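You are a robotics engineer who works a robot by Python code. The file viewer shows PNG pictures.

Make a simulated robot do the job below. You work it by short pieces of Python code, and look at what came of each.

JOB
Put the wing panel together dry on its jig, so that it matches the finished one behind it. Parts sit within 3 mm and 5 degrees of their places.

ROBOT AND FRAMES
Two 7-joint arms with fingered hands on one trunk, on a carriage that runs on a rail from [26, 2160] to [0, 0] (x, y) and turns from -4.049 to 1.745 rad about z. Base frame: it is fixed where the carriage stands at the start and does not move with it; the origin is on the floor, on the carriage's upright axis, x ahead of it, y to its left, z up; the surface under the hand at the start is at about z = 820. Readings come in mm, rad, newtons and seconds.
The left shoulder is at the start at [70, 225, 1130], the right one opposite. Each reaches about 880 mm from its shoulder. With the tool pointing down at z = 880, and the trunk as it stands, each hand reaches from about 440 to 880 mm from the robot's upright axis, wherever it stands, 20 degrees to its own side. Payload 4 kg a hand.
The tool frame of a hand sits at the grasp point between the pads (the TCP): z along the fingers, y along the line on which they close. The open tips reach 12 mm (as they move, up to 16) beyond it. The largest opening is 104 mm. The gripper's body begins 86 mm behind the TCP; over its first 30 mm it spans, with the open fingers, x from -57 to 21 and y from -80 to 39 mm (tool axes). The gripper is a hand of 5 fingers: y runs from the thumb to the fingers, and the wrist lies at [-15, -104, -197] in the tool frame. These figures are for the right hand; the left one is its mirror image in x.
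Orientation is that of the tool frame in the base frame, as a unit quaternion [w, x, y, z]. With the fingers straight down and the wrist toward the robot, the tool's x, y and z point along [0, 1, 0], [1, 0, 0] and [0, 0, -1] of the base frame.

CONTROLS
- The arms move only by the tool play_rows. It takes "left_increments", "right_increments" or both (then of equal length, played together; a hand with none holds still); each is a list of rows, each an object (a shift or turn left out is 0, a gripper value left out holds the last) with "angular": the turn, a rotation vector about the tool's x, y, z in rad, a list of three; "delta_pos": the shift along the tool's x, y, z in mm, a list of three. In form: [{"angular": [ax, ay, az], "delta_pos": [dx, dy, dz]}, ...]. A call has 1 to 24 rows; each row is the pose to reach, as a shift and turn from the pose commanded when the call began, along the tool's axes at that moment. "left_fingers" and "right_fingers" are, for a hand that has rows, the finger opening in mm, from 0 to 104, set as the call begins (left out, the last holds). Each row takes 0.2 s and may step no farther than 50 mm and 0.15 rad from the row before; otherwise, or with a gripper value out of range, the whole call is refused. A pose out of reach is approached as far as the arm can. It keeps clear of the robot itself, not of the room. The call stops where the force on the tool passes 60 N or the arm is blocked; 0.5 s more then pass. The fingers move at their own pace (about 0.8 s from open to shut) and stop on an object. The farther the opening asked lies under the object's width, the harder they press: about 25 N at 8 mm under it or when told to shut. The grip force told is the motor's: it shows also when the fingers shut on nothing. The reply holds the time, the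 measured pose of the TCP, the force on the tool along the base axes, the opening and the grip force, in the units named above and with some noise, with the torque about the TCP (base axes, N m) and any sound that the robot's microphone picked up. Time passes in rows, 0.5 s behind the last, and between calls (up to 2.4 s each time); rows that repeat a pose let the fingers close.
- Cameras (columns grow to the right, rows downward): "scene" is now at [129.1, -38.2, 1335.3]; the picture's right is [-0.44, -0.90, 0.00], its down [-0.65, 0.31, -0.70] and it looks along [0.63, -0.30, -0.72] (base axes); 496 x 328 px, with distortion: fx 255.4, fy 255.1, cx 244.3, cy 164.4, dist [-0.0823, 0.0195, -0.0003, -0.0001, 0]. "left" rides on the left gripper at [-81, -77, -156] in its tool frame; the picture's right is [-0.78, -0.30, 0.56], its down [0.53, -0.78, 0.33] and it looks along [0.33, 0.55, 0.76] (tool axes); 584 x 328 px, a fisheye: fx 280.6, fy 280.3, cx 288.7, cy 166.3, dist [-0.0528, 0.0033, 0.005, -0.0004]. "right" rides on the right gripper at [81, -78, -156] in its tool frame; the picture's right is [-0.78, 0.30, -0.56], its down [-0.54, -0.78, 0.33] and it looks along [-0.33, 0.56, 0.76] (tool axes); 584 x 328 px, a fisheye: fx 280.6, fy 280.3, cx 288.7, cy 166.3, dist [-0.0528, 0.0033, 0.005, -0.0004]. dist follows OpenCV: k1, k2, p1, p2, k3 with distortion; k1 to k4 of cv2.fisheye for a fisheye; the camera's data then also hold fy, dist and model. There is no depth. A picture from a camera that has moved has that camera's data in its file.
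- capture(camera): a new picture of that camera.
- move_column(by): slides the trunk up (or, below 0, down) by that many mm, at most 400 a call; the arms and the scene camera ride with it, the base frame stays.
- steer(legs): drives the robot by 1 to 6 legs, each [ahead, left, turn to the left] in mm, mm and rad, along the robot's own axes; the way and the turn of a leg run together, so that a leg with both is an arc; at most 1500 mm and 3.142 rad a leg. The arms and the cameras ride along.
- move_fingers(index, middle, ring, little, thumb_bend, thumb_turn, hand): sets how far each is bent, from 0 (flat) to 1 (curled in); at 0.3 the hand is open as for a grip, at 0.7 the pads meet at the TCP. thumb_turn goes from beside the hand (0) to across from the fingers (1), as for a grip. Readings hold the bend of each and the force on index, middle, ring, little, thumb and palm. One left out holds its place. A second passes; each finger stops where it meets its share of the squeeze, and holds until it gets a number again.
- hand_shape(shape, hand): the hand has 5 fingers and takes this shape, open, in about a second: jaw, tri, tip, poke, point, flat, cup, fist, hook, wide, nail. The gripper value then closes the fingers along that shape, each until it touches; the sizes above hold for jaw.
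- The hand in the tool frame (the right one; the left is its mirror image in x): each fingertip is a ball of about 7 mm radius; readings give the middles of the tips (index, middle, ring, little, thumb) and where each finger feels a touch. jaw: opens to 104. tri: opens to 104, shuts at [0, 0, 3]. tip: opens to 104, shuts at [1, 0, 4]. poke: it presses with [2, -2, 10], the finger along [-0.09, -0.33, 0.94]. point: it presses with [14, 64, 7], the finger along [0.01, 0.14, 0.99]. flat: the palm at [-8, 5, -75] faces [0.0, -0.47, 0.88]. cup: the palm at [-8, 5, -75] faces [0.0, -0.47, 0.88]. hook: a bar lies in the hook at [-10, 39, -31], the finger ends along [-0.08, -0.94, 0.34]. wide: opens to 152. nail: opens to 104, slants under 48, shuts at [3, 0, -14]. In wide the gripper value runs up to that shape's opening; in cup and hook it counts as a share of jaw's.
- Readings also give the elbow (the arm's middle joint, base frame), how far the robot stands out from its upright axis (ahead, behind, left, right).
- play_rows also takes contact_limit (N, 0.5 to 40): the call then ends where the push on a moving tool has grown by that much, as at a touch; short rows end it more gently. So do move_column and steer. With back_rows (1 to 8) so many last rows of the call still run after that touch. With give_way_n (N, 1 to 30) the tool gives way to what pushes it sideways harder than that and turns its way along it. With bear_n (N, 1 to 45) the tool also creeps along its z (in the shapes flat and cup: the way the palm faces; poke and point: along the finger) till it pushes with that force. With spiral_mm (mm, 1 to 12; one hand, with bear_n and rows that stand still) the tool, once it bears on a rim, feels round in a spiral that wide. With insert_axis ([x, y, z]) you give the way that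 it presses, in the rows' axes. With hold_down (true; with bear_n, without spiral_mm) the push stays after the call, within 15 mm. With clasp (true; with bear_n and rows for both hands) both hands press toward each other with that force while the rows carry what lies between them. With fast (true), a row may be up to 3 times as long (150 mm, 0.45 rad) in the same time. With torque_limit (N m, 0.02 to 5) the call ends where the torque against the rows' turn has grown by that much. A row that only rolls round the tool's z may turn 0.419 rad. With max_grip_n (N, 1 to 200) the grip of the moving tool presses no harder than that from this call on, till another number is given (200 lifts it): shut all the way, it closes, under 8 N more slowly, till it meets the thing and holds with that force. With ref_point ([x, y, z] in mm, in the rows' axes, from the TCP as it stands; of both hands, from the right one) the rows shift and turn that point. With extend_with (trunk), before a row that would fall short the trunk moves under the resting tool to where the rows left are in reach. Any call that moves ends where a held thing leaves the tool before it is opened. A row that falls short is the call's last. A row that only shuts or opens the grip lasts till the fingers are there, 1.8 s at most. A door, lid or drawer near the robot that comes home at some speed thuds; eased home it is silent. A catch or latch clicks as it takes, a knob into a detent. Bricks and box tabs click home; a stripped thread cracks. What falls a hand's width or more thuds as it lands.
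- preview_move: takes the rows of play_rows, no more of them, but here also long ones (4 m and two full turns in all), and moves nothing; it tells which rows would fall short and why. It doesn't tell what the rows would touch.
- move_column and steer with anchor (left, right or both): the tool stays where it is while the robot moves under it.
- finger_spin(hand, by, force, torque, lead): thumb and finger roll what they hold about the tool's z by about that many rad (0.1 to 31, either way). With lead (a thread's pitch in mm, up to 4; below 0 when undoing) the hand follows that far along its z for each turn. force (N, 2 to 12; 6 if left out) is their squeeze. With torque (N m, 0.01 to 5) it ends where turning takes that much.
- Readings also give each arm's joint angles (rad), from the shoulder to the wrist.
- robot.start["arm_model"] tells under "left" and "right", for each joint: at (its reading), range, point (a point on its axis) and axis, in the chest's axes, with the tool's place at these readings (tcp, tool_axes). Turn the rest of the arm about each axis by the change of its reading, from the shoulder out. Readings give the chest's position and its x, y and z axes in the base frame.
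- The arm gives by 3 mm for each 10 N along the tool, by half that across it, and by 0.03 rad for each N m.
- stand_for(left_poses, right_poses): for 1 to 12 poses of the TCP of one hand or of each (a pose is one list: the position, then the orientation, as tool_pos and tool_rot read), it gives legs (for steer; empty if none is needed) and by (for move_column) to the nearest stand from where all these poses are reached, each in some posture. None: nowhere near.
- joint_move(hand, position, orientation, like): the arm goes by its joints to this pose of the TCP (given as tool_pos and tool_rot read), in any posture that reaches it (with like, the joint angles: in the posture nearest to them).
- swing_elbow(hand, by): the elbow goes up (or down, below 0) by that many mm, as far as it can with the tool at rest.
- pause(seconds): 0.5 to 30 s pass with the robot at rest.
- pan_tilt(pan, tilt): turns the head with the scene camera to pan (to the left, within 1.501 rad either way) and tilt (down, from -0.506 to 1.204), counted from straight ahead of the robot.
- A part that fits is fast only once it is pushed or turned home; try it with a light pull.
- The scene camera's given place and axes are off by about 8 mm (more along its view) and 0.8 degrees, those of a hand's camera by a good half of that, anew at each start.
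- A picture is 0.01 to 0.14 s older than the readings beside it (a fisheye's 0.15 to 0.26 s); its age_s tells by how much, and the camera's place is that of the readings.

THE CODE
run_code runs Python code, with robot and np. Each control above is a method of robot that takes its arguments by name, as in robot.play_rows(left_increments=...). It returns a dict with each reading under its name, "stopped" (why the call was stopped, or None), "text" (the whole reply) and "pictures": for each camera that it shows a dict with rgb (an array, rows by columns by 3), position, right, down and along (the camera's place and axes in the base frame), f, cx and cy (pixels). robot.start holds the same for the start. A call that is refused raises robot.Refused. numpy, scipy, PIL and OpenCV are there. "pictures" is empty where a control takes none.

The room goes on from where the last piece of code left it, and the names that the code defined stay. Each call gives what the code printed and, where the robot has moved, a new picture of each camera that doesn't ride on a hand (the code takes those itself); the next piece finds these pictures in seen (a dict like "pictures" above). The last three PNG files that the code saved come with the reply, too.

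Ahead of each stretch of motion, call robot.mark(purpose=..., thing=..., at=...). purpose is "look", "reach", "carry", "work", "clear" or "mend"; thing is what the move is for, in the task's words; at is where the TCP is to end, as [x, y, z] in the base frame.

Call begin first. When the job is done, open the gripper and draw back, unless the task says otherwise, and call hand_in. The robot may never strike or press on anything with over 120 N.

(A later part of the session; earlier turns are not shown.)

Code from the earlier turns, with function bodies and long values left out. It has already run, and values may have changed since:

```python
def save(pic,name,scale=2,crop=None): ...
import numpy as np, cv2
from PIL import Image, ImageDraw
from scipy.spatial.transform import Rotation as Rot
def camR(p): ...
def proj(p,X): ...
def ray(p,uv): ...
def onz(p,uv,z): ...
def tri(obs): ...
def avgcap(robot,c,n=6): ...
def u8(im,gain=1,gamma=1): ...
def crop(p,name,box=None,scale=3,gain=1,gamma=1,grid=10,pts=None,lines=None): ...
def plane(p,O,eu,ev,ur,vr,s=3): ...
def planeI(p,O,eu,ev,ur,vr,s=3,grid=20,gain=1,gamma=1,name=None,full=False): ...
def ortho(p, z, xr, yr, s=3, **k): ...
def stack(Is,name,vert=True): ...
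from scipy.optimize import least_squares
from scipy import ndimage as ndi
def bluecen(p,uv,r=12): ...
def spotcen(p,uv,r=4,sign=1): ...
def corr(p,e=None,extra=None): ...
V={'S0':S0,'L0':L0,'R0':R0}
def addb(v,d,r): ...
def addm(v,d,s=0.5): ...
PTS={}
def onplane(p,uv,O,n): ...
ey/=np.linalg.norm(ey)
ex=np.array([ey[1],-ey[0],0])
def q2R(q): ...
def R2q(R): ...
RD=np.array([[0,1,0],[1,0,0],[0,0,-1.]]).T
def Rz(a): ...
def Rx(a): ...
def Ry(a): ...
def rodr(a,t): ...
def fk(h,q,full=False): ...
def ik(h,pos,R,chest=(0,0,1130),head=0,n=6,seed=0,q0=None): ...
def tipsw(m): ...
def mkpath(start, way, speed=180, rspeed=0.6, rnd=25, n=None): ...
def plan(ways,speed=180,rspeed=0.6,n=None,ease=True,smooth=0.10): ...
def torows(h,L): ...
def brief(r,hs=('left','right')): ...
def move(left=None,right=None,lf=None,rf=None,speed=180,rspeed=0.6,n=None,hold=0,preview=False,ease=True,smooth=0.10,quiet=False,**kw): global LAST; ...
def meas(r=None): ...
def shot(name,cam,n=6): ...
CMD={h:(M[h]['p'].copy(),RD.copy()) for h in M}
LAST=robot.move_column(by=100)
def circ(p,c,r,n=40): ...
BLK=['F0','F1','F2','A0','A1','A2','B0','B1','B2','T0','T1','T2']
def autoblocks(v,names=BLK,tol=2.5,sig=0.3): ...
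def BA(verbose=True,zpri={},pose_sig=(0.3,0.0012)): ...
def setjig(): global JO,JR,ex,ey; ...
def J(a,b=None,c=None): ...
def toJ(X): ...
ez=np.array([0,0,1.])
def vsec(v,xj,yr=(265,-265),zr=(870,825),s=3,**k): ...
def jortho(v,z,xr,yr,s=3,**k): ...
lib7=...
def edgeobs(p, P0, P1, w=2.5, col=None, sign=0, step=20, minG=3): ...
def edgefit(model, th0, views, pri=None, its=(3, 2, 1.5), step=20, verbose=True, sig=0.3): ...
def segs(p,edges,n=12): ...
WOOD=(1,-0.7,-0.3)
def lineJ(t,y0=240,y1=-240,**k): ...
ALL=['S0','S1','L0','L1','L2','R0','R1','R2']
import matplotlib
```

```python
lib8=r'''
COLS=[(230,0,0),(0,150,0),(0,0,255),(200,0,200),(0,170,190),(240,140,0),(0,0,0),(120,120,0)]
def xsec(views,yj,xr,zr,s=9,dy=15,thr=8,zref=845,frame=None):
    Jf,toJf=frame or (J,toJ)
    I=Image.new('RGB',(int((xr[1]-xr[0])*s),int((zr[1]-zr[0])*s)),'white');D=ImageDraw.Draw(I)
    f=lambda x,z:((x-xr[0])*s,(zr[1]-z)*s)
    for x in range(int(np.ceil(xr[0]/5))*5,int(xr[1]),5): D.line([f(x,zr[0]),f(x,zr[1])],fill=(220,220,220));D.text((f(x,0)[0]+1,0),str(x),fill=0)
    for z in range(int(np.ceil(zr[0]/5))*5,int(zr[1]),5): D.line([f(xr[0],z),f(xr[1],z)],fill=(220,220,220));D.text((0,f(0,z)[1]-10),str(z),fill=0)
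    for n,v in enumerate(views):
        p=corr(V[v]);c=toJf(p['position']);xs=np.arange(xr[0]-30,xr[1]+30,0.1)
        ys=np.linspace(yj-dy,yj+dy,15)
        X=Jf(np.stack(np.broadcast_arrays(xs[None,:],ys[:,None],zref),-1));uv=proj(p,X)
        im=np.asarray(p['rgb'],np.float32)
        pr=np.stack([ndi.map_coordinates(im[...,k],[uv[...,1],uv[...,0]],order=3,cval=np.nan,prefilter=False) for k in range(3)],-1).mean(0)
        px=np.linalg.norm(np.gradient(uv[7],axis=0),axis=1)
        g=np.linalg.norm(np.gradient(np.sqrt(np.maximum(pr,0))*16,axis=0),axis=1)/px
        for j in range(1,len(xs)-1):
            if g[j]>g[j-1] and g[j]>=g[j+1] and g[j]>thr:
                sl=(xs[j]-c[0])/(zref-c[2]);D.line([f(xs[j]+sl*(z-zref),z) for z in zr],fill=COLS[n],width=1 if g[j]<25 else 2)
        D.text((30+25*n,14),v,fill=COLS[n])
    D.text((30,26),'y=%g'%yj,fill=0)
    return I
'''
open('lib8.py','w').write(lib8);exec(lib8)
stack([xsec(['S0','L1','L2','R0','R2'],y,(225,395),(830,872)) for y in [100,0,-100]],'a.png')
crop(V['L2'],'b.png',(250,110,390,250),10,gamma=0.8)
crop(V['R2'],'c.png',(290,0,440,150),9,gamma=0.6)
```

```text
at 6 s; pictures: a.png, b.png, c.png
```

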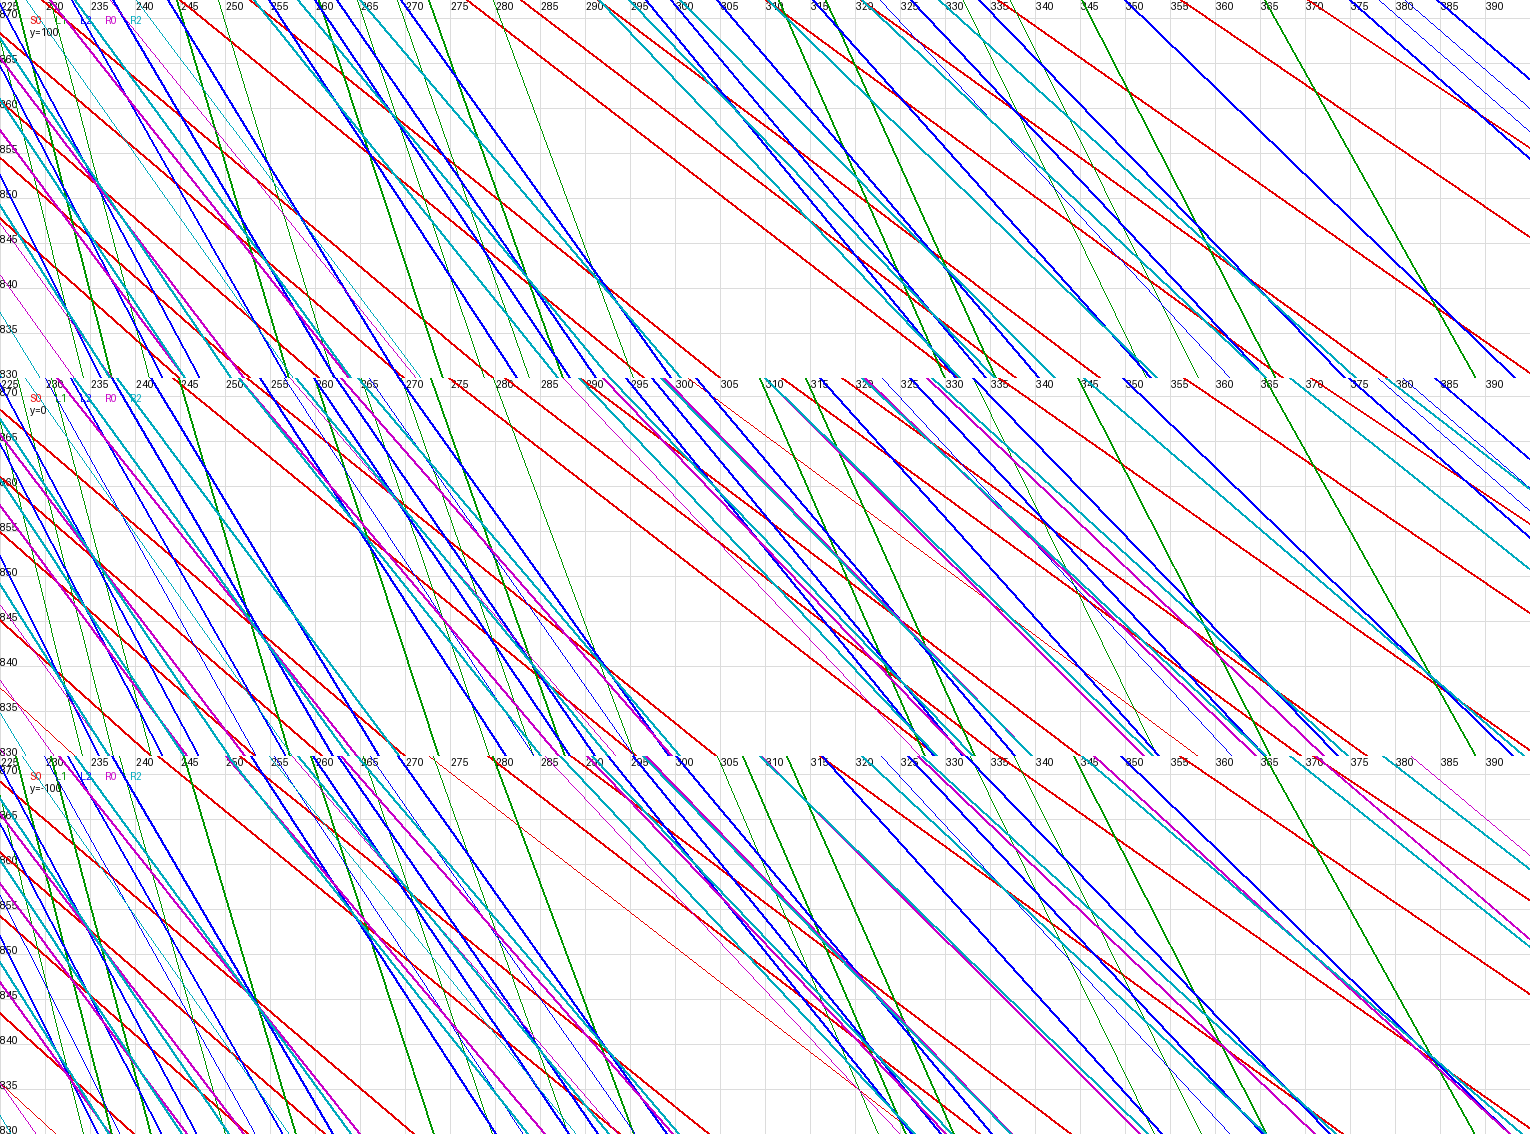

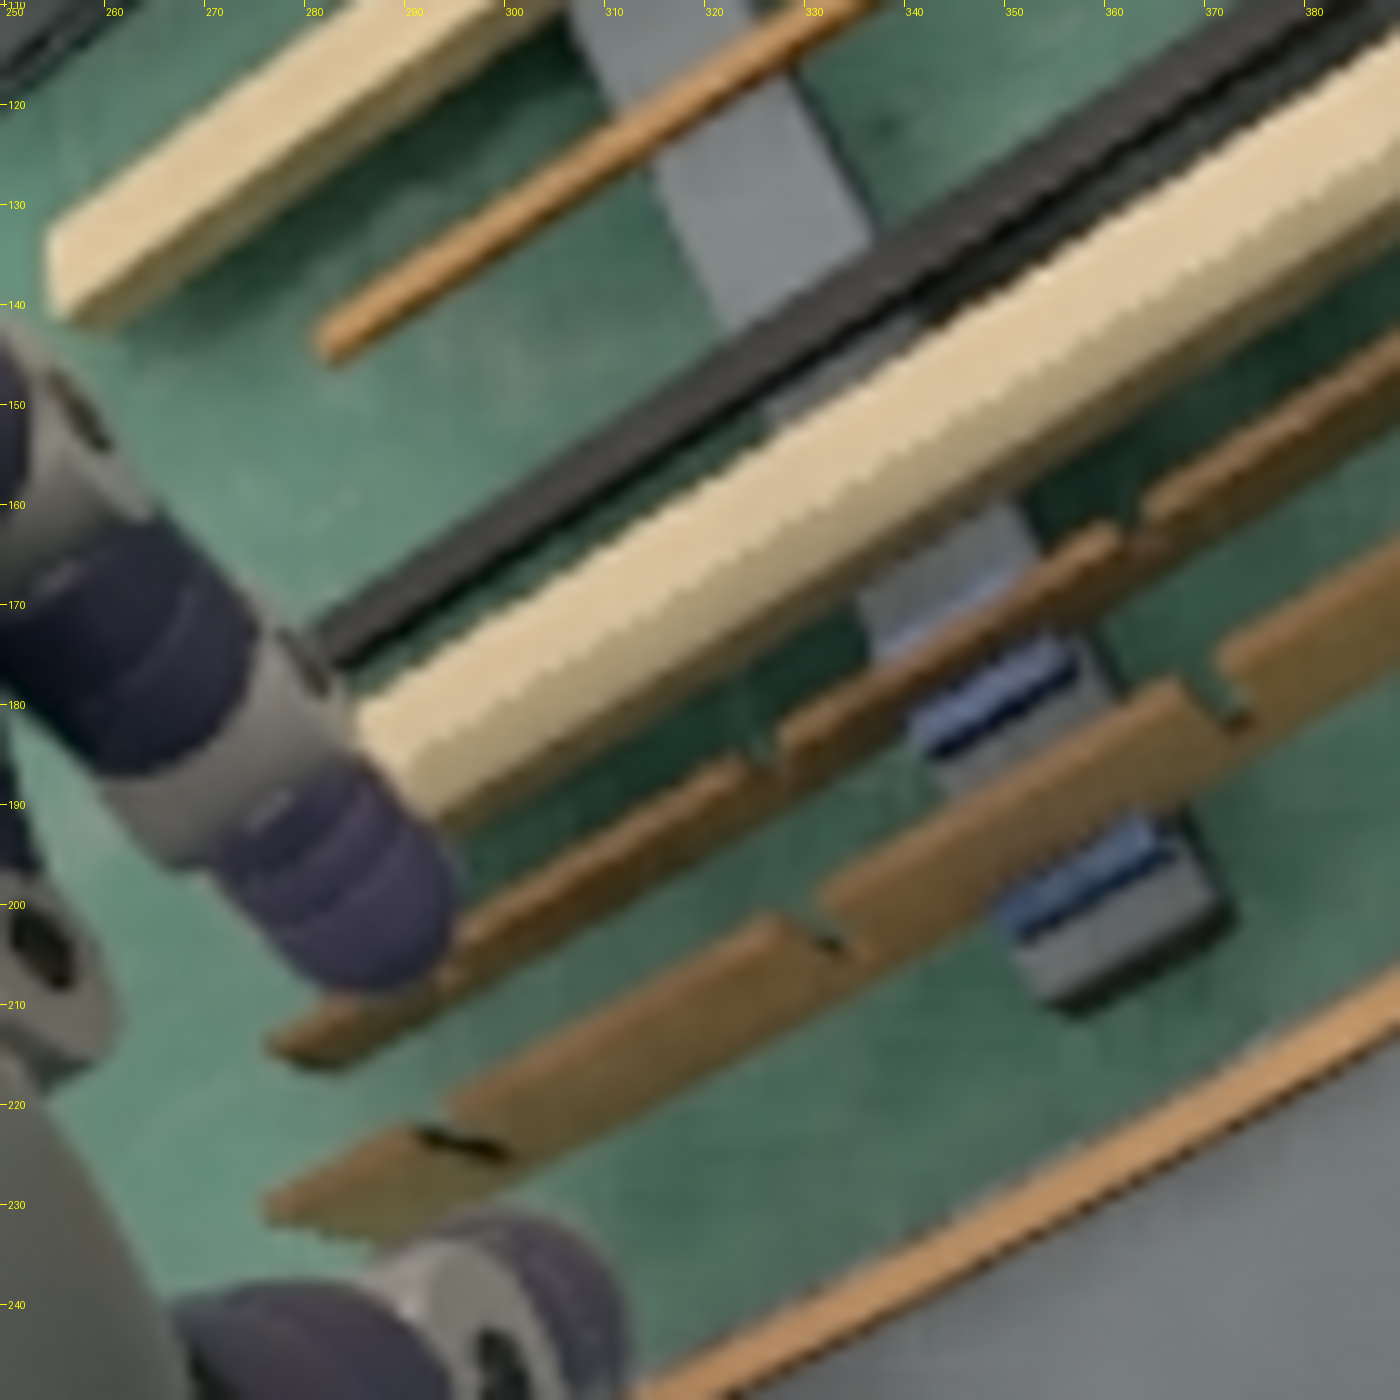

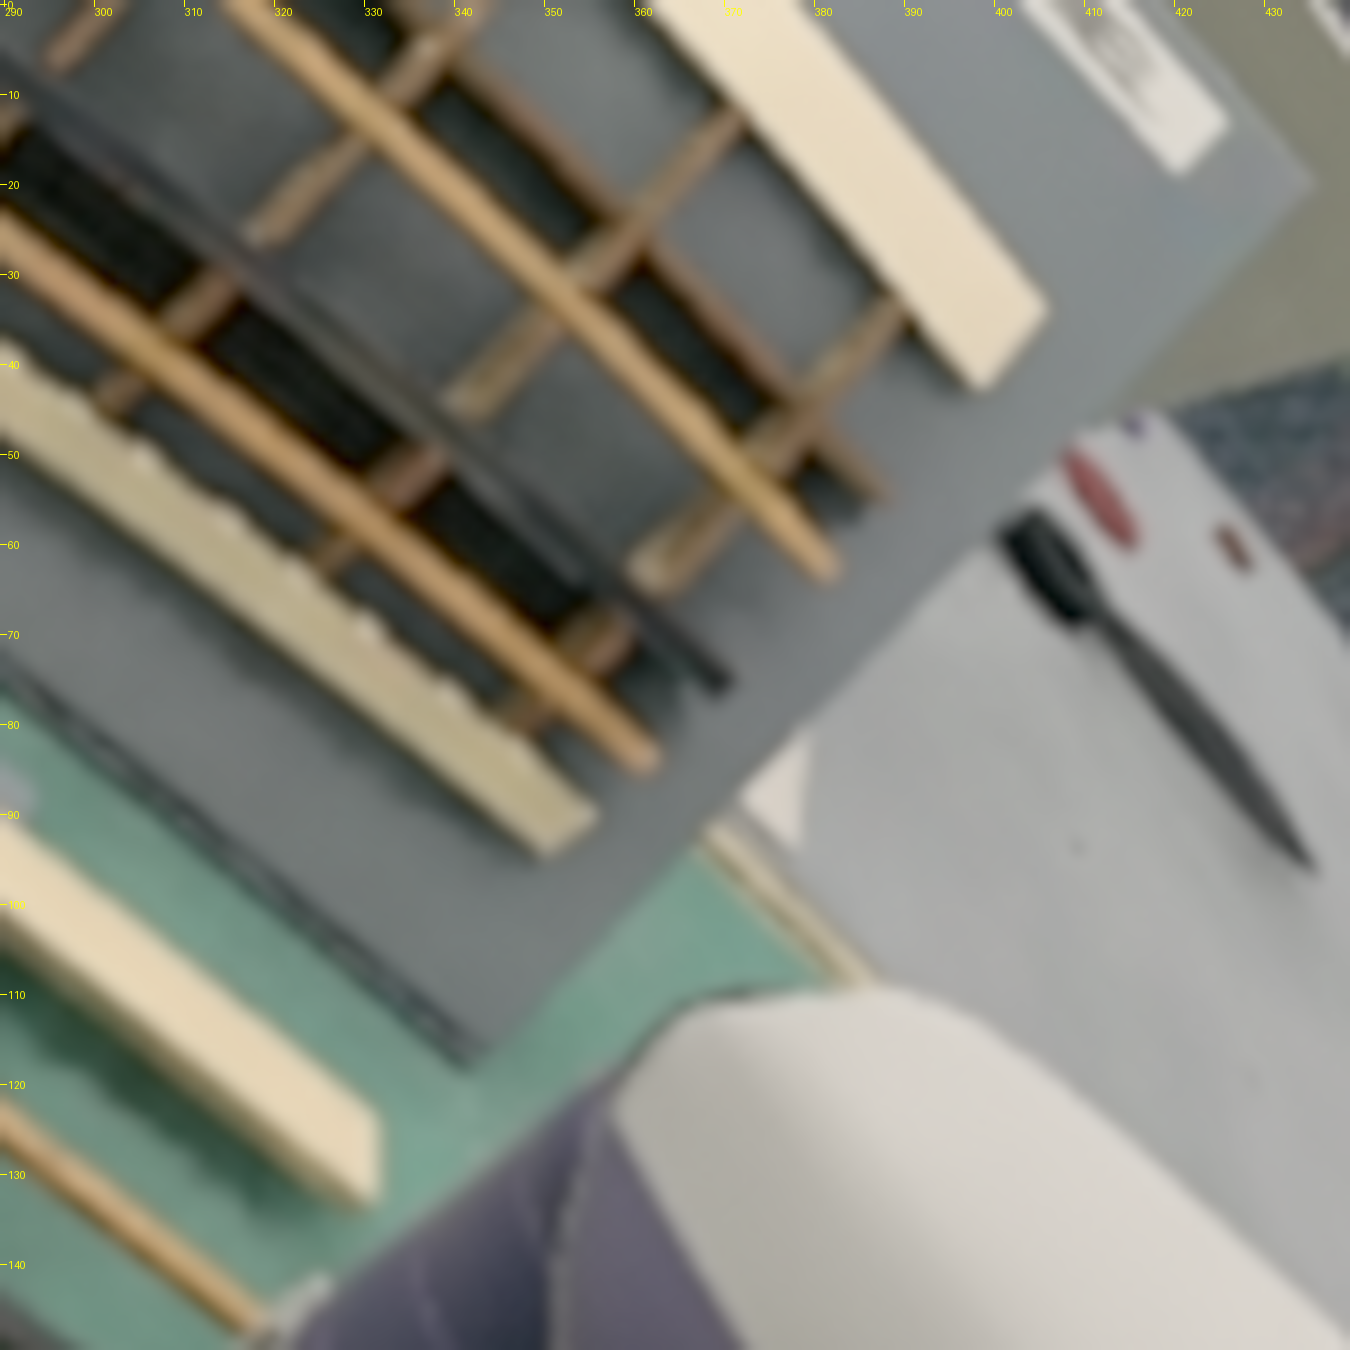

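```python
RJ=JR@RD
robot.mark(purpose='reach',thing='front web',at=J(209.6,150,859).tolist())
move(left=[(J(205,152,900),RJ),(J(209.6,150,878),RJ)],right=[(J(200,-105,895),RJ),(J(209.6,-100,872),RJ)],lf=12,rf=12,speed=150)
shot('L3','left');shot('R3','right')
for h in CMD: print(h,toJ(meas()[h]['p']),toJ(CMD[h][0]),np.degrees(Rot.from_matrix(meas()[h]['R']@RJ.T).as_rotvec()))
for v in ['L3','R3']: autoblocks(v)
w1=[dict(a=J(208.1,250,835.8),b=J(208.1,-250,835.8)),dict(a=J(211.1,250,863.3),b=J(211.1,-250,851.2))]
crop(V['L3'],'a.png',(200,0,584,328),4,grid=20,lines=segs(corr(V['L3']),w1,40));crop(V['R3'],'b.png',(0,0,384,328),4,grid=20,lines=segs(corr(V['R3']),w1,40))
```

```text
left pos [628.4  79.1 927.8] F [-0.9 -0.1 -0.7] T [-0.01  0.    0.01] gap 13.0 grip 0.0 ff [0.0, 0.0, 0.0, 0.0, 0.0, 0.0]
right pos [ 604.3 -200.8  927. ] F [ 0.  -0.2 -0.2] T [0.05 0.01 0.01] gap 11.4 grip 0.0 ff [0.0, 0.1, 0.1, 0.1, 0.0, 0.0]
  > right hand out of reach, approached as far as the arm can: row 3 (row 3: joint 1, 2 at its end (1 is at the shoulder); short by 3.0 mm and 0.0 rad)
  > left joints allow a turn about the tool's z of: [2.269, -2.094]
  > right joints allow a turn about the tool's z of: [0.0, -0.349]
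left [188.52 155.9  927.8 ] [209.6 150.  878. ] [0.08 0.24 0.13]
right [ 167.45 -124.25  927.  ] [ 209.6 -100.   872. ] [0.   0.   0.38]
L3 [('T0', [0.4, 0.4]), ('T1', [1.6, -0.5])]
R3 [('B1', [-0.0, -0.9]), ('T1', [0.4, -0.9]), ('T2', [-0.2, 0.3])]
at 7 s; pictures: scene, a.png, b.png
```

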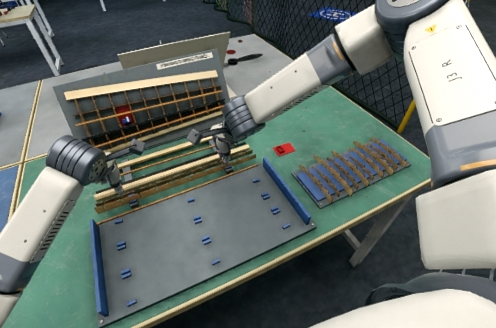

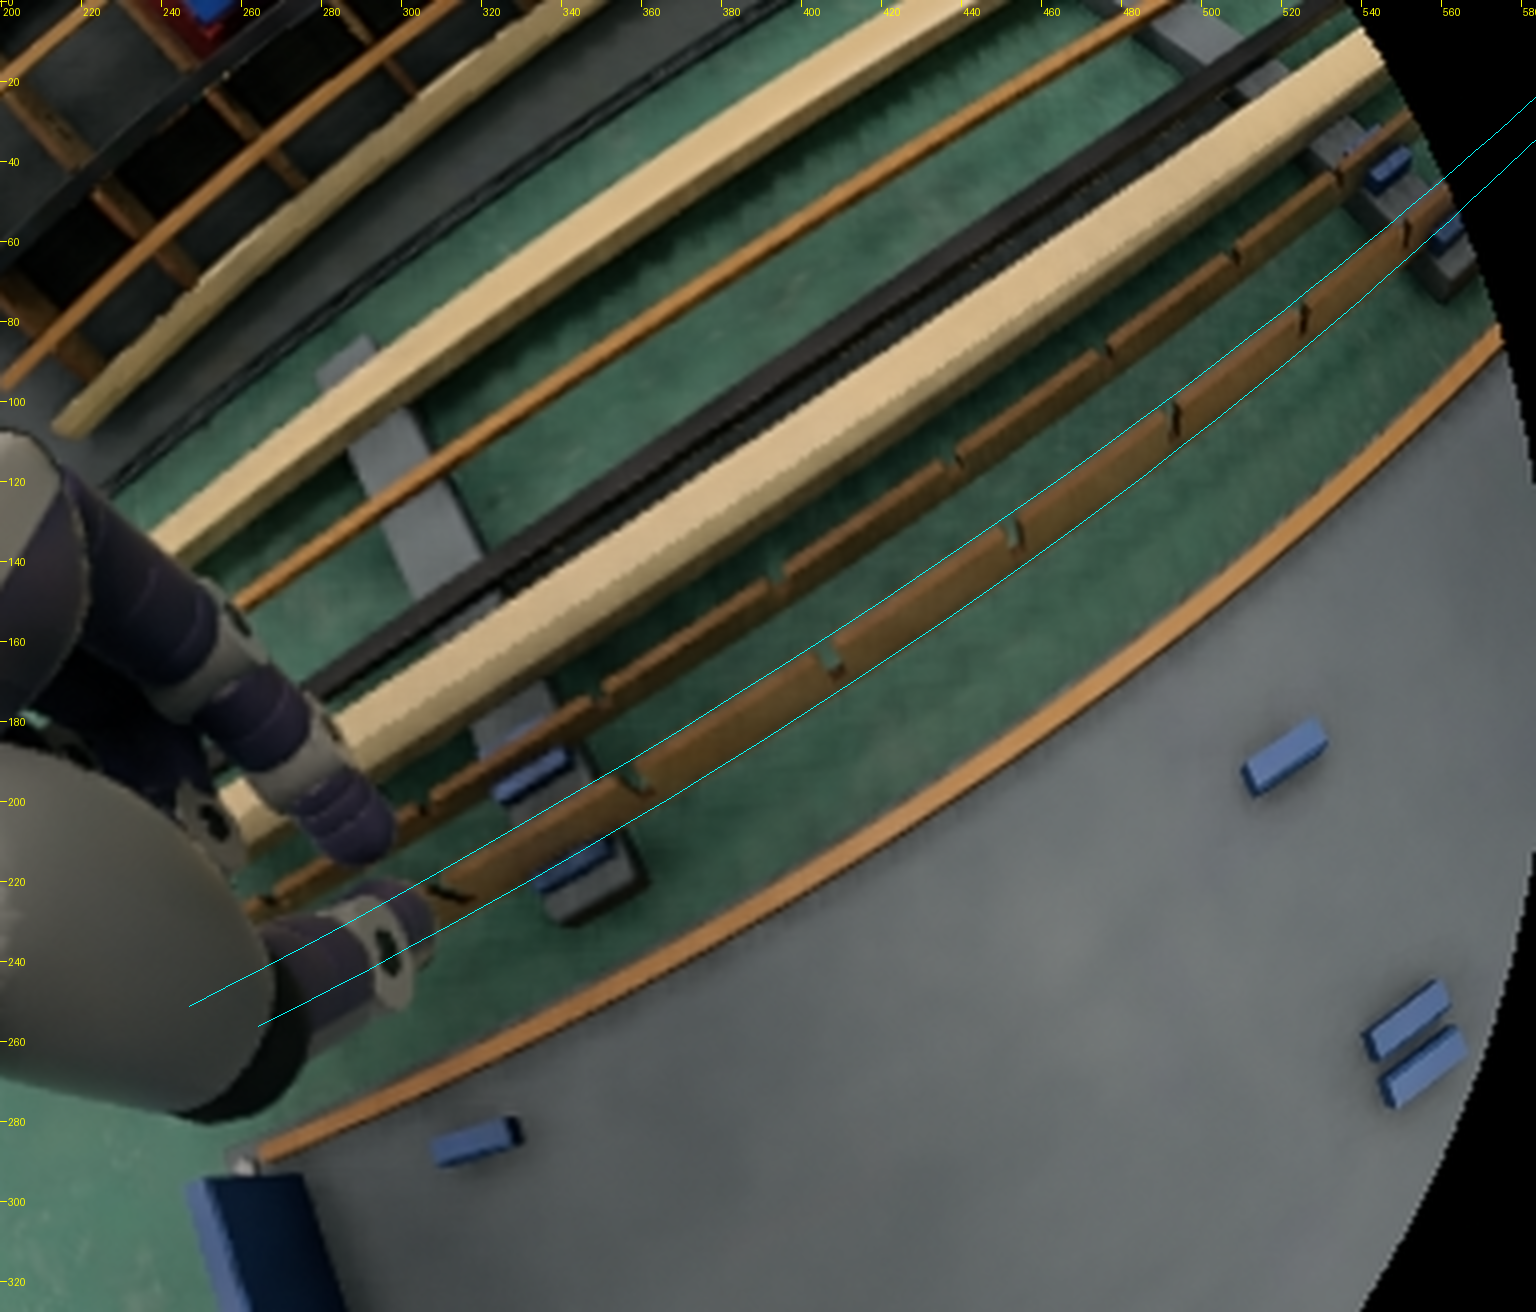

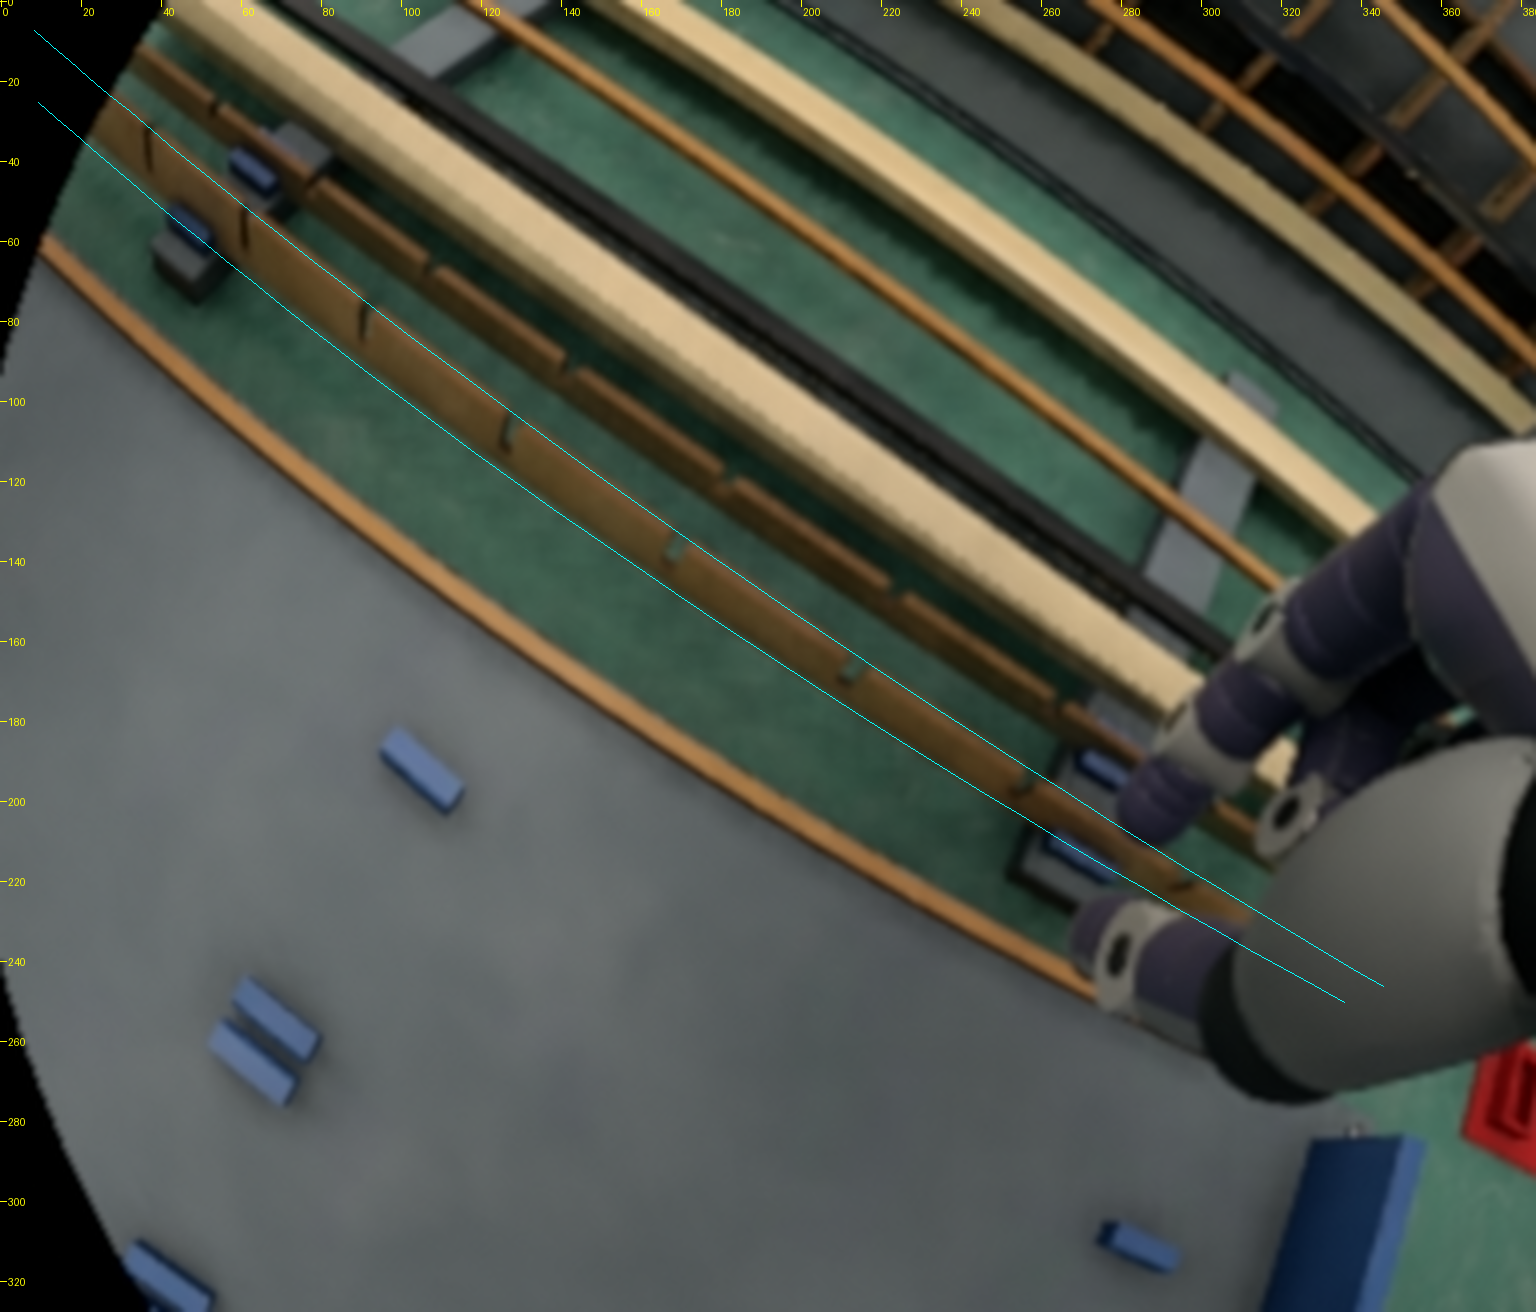

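```python
print(LAST['text'])
q=np.array(LAST['right_joint angles']);T,Rt,Pp=fk('right',q,True);print(T+LAST['chest position'],[ (p+LAST['chest position']).round() for p in Pp])
for pos in [LAST['right_tool_pos'],J(209.6,-100,853),J(0,-100,853)]:
    q,e,m=ik('right',pos,RJ,LAST['chest position']);print(q,e,m,fk('right',q,True)[2][3]+LAST['chest position'])
```

```text
clock: 7.4
left_tool_pos: [628.4, 79.1, 927.8]
left_tool_rot: [-0.002, 0.71, 0.704, -0.001]
left_ft_force: [-0.9, -0.1, -0.7]
left_torque: [-0.01, 0.0, 0.01]
left_finger_gap: 13.0
left_grip_force: 0.0
left_shape: tip
left_bend: [0.65, 0.93, 0.95, 0.96, 0.66, 1.0]
left_finger forces: [0.0, 0.0, 0.0, 0.0, 0.0, 0.0]
left_fingertips: [[-1.5, 13.9, 4.0], [8.9, -4.2, -47.6], [25.4, -7.2, -54.7], [38.3, -8.1, -62.3], [0.3, -12.7, 2.5]]
left_joint angles: [0.841, 0.332, -0.846, 1.623, 0.372, -1.508, 0.805]
left_elbow: [322.9, 322.4, 1022.3]
right_tool_pos: [604.3, -200.8, 927.0]
right_tool_rot: [0.0, 0.709, 0.706, 0.0]
right_ft_force: [0.0, -0.2, -0.2]
right_torque: [0.05, 0.01, 0.01]
right_finger_gap: 11.4
right_grip_force: 0.0
right_shape: tip
right_bend: [0.65, 0.93, 0.95, 0.97, 0.66, 1.0]
right_finger forces: [0.0, 0.1, 0.1, 0.1, 0.0, 0.0]
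right_fingertips: [[0.7, 13.1, 4.6], [-8.6, -3.0, -46.8], [-24.9, -6.7, -55.9], [-35.6, -8.0, -62.3], [-0.6, -14.1, 3.7]]
right_joint angles: [-1.164, 2.555, 0.653, 1.792, 0.908, -0.667, 1.642]
right_elbow: [346.2, -405.3, 1331.5]
right hand out of reach, approached as far as the arm can: row 3 (row 3: joint 1, 2 at its end (1 is at the shoulder); short by 3.0 mm and 0.0 rad)
left joints allow a turn about the tool's z of: [2.269, -2.094]
right joints allow a turn about the tool's z of: [0.0, -0.349]
trunk travel left (down, up): [-725.0, 215.0]
robot x, y, heading: [-1.0, -3.7, 0.002]
stands out: [670.0, 228.0, 2382.0, 483.0]
chest position: [-0.3, -0.8, 1229.5]
chest axes: [[1.0, -0.0001, 0.0004], [0.0001, 1.0, 0.0003], [-0.0004, -0.0003, 1.0]]
head pan, tilt: [-0.452, 0.801]
[ 605.34 -201.24  926.96] [array([  70., -156., 1230.]), array([  70., -226., 1230.]), array([ 148., -282., 1263.]), array([ 342., -404., 1330.]), array([ 405., -349., 1266.]), array([ 501., -216., 1124.]), array([ 534., -216., 1080.])]
[ 0.79  0.68 -0.83  1.8   0.56 -1.39  0.8 ] 0.0032929225541719143 0.6129970623882 [ 273.62 -428.45 1046.95]
[ 0.73  0.5  -0.81  1.52  0.42 -1.23  0.72] 0.0012277990251368706 0.7740376951720056 [ 283.46 -376.24 1011.21]
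[ 0.27  0.75 -0.75  2.25  0.21 -1.47  0.98] 0.0009755314671721503 0.25994090098354405 [ 153.57 -446.19  983.79]
at 7 s; pictures: none, as the robot has not moved
```

```python
q0=np.array(LAST['right_joint angles']);ch=np.array(LAST['chest position'])
for pos in [(604,-200,930),(600,-200,980),(540,-300,1000),(500,-380,1020)]:
    q1,e,m=ik('right',pos,RJ,ch);print(pos,q1)
    for t in np.linspace(0,1,6):
        T,Rt,Pp=fk('right',q0+(q1-q0)*t,True);print('   ',(T+ch).round(),(Pp[3]+ch).round(),Rt[:,2])
```

```text
(604, -200, 930) [ 0.8   0.68 -0.84  1.8   0.57 -1.4   0.81]
    [ 605. -201.  927.] [ 342. -404. 1330.] [ 0. -0. -1.]
    [ 604. -466. 1026.] [ 223. -500. 1360.] [ 0.12 -0.25 -0.96]
    [ 516. -602. 1014.] [ 118. -556. 1297.] [ 0.05 -0.26 -0.96]
    [ 484. -574.  923.] [  90. -562. 1178.] [-0.03 -0.1  -0.99]
    [ 539. -416.  873.] [ 155. -517. 1075.] [-0.06  0.04 -1.  ]
    [ 604. -200.  930.] [ 275. -429. 1049.] [-0.  0. -1.]
(600, -200, 980) [ 0.95  0.74 -0.9   1.85  0.68 -1.46  0.86]
    [ 605. -201.  927.] [ 342. -404. 1330.] [ 0. -0. -1.]
    [ 602. -464. 1035.] [ 221. -499. 1366.] [ 0.12 -0.24 -0.96]
    [ 515. -595. 1029.] [ 116. -554. 1306.] [ 0.06 -0.24 -0.97]
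    [ 489. -561.  947.] [  93. -563. 1190.] [-0.01 -0.06 -1.  ]
    [ 545. -403.  913.] [ 166. -524. 1096.] [-0.05  0.07 -1.  ]
    [ 600. -200.  980.] [ 290. -442. 1086.] [-0.  0. -1.]
(540, -300, 1000) [ 0.69  1.02 -0.59  2.05  0.83 -1.43  0.73]
    [ 605. -201.  927.] [ 342. -404. 1330.] [ 0. -0. -1.]
    [ 604. -414. 1026.] [ 239. -486. 1370.] [ 0.1  -0.23 -0.97]
    [ 535. -535. 1051.] [ 139. -542. 1336.] [ 0.06 -0.27 -0.96]
    [ 489. -541. 1011.] [  91. -565. 1248.] [-0.   -0.16 -0.99]
    [ 503. -448.  975.] [ 116. -554. 1151.] [-0.03 -0.03 -1.  ]
    [ 540. -300. 1000.] [ 203. -509. 1095.] [-0.  0. -1.]
(500, -380, 1020) [ 0.52  1.37 -0.46  2.09  1.07 -1.19  0.66]
    [ 605. -201.  927.] [ 342. -404. 1330.] [ 0. -0. -1.]
    [ 607. -373. 1018.] [ 257. -469. 1377.] [ 0.08 -0.2  -0.98]
    [ 554. -483. 1061.] [ 167. -520. 1370.] [ 0.06 -0.26 -0.96]
    [ 503. -516. 1052.] [ 103. -553. 1317.] [ 0.02 -0.19 -0.98]
    [ 487. -475. 1025.] [  87. -566. 1241.] [-0.01 -0.08 -1.  ]
    [ 500. -380. 1020.] [ 123. -557. 1173.] [-0.  0. -1.]
at 7 s; pictures: none, as the robot has not moved
```

```python
CMD['left']=(np.array(LAST['left_tool_pos']),Rz(-0.005)@RD)
robot.mark(purpose='mend',thing='right arm posture',at=[540,-300,1000])
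for pos in [(540,-300,1000),(510,-360,1010),(490,-400,1020)]:
    q1,e,m=ik('right',pos,RJ,ch)
    try:
        LAST=robot.joint_move(hand='right',position=list(map(float,pos)),orientation=R2q(RJ),like=[float(x) for x in q1]);CMD['right']=(np.array(pos,float),RJ);break
    except robot.Refused as ex_: print(pos,ex_)
brief(LAST);print(LAST['right_joint angles'],LAST['right_elbow'],LAST['right_tool_rot'],LAST['chest position'])
```

```text
left pos [628.8  79.6 927.6] F [ 0.1 -0.1  0.2] T [-0.03  0.01 -0.02] gap 13.6 grip 0.0 ff [0.1, 0.0, 0.0, 0.1, 0.1, 0.1]
right pos [ 539.6 -299.  1001.4] F [-0.1  0.3  0.2] T [ 0.02 -0.02 -0.01] gap 12.2 grip 0.0 ff [0.0, 0.1, 0.0, 0.1, 0.0, 0.0]
[0.684, 1.011, -0.571, 2.047, 0.829, -1.442, 0.712] [204.7, -505.2, 1092.1] [0.0, 0.71, 0.705, -0.001] [0.2, -0.4, 1229.3]
at 12 s; pictures: scene
```

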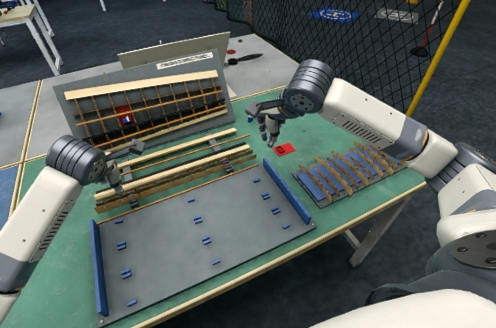

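```python
lib9=r'''
def sync(h,r=None,rot=False):
    m=meas(r)[h];CMD[h]=(m['p'].copy(),m['R'] if rot else CMD[h][1])
def move(left=None,right=None,lf=None,rf=None,speed=180,rspeed=0.6,n=None,hold=0,preview=False,ease=True,smooth=0.10,quiet=False,check=True,**kw):
    global LAST
    ways={h:w for h,w in (('left',left),('right',right)) if w is not None}
    L=plan(ways,speed,rspeed,n,ease,smooth)
    for h in L: L[h]=L[h]+[L[h][-1]]*hold
    N=len(next(iter(L.values())));r=None
    for s in range(0,N,24):
        a={h+'_increments':torows(h,L[h][s:s+24]) for h in L}
        if preview or check:
            r=robot.preview_move(**a)
            if preview: print(r['text']);return r
            if 'every row is in reach' not in r['text']:
                print(r['text']);raise RuntimeError('not in reach')
        if s==0:
            if lf is not None: a['left_fingers']=float(lf)
            if rf is not None: a['right_fingers']=float(rf)
        r=robot.play_rows(**a,**kw);LAST=r
        for h in L: CMD[h]=L[h][s:s+24][-1]
        short='out of reach' in r['text']
        if r['stopped'] or short or any(k in kw for k in ('bear_n','give_way_n')):
            for h in L: sync(h,r,rot=short or 'give_way_n' in kw)
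            if r['stopped'] or short: break
    if not quiet: brief(r,list(L))
    return r
def brief(r,hs=('left','right')):
    if r['stopped']: print('STOPPED:',r['stopped'])
    for h in hs:
        e=np.degrees(Rot.from_matrix(q2R(r[h+'_tool_rot'])@CMD[h][1].T).as_rotvec())
        print(h,'J',toJ(r[h+'_tool_pos']),'err',(np.array(r[h+'_tool_pos'])-CMD[h][0])@JR,e,'F',np.array(r[h+'_ft_force']),'T',np.array(r[h+'_torque']),'gap',r[h+'_finger_gap'],'grip',r[h+'_grip_force'],'ff',r[h+'_finger forces'])
    known=('clock','left_','right_','trunk travel','robot x','stands out','chest','head pan','at ','left joints allow','right joints allow')
    for l in r['text'].split('\n'):
        if l.strip() and not l.startswith(known): print('  >',l)
'''
open('lib9.py','w').write(lib9);exec(lib9)
shot('R4','right')
robot.mark(purpose='reach',thing='front web',at=J(209.6,150,859).tolist())
move(left=[(J(205,152,900),RJ),(J(209.6,150,878),RJ)],right=[(J(200,-105,895),RJ),(J(209.6,-100,872),RJ)],speed=170)
print(LAST['right_joint angles'],LAST['left_joint angles'])
shot('L5','left');shot('R5','right')
for v in ['R4','L5','R5']: autoblocks(v)
crop(V['L5'],'a.png',(200,0,584,328),4,grid=20,lines=segs(corr(V['L5']),w1,40));crop(V['R5'],'b.png',(0,0,384,328),4,grid=20,lines=segs(corr(V['R5']),w1,40))
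```

```text
left J [208.59 150.11 877.5 ] err [-1.01  0.11 -0.5 ] [0.08 0.24 0.13] F [0.1 0.3 1.1] T [0.   0.02 0.01] gap 13.6 grip 0.2 ff [0.1, 0.0, 0.1, 0.0, 0.1, 0.0]
right J [ 211.5  -100.67  872.9 ] err [ 1.9  -0.67  0.9 ] [-0.08  0.08  0.21] F [-0.3  0.5  0.2] T [-0.03 -0.02  0.01] gap 12.3 grip 0.1 ff [0.1, 0.1, 0.1, 0.0, 0.0, 0.0]
[0.766, 0.517, -0.824, 1.543, 0.456, -1.269, 0.721] [0.819, 0.291, -0.885, 1.466, 0.332, -1.36, 0.799]
R4 [('A2', [0.7, -1.1]), ('B1', [0.5, -1.0]), ('B2', [0.8, -1.3]), ('T1', [0.4, -1.1]), ('T2', [0.6, -1.7])]
L5 [('T1', [-1.3, -1.4])]
R5 [('T1', [-0.8, -2.2])]
at 14 s; pictures: scene, a.png, b.png
```

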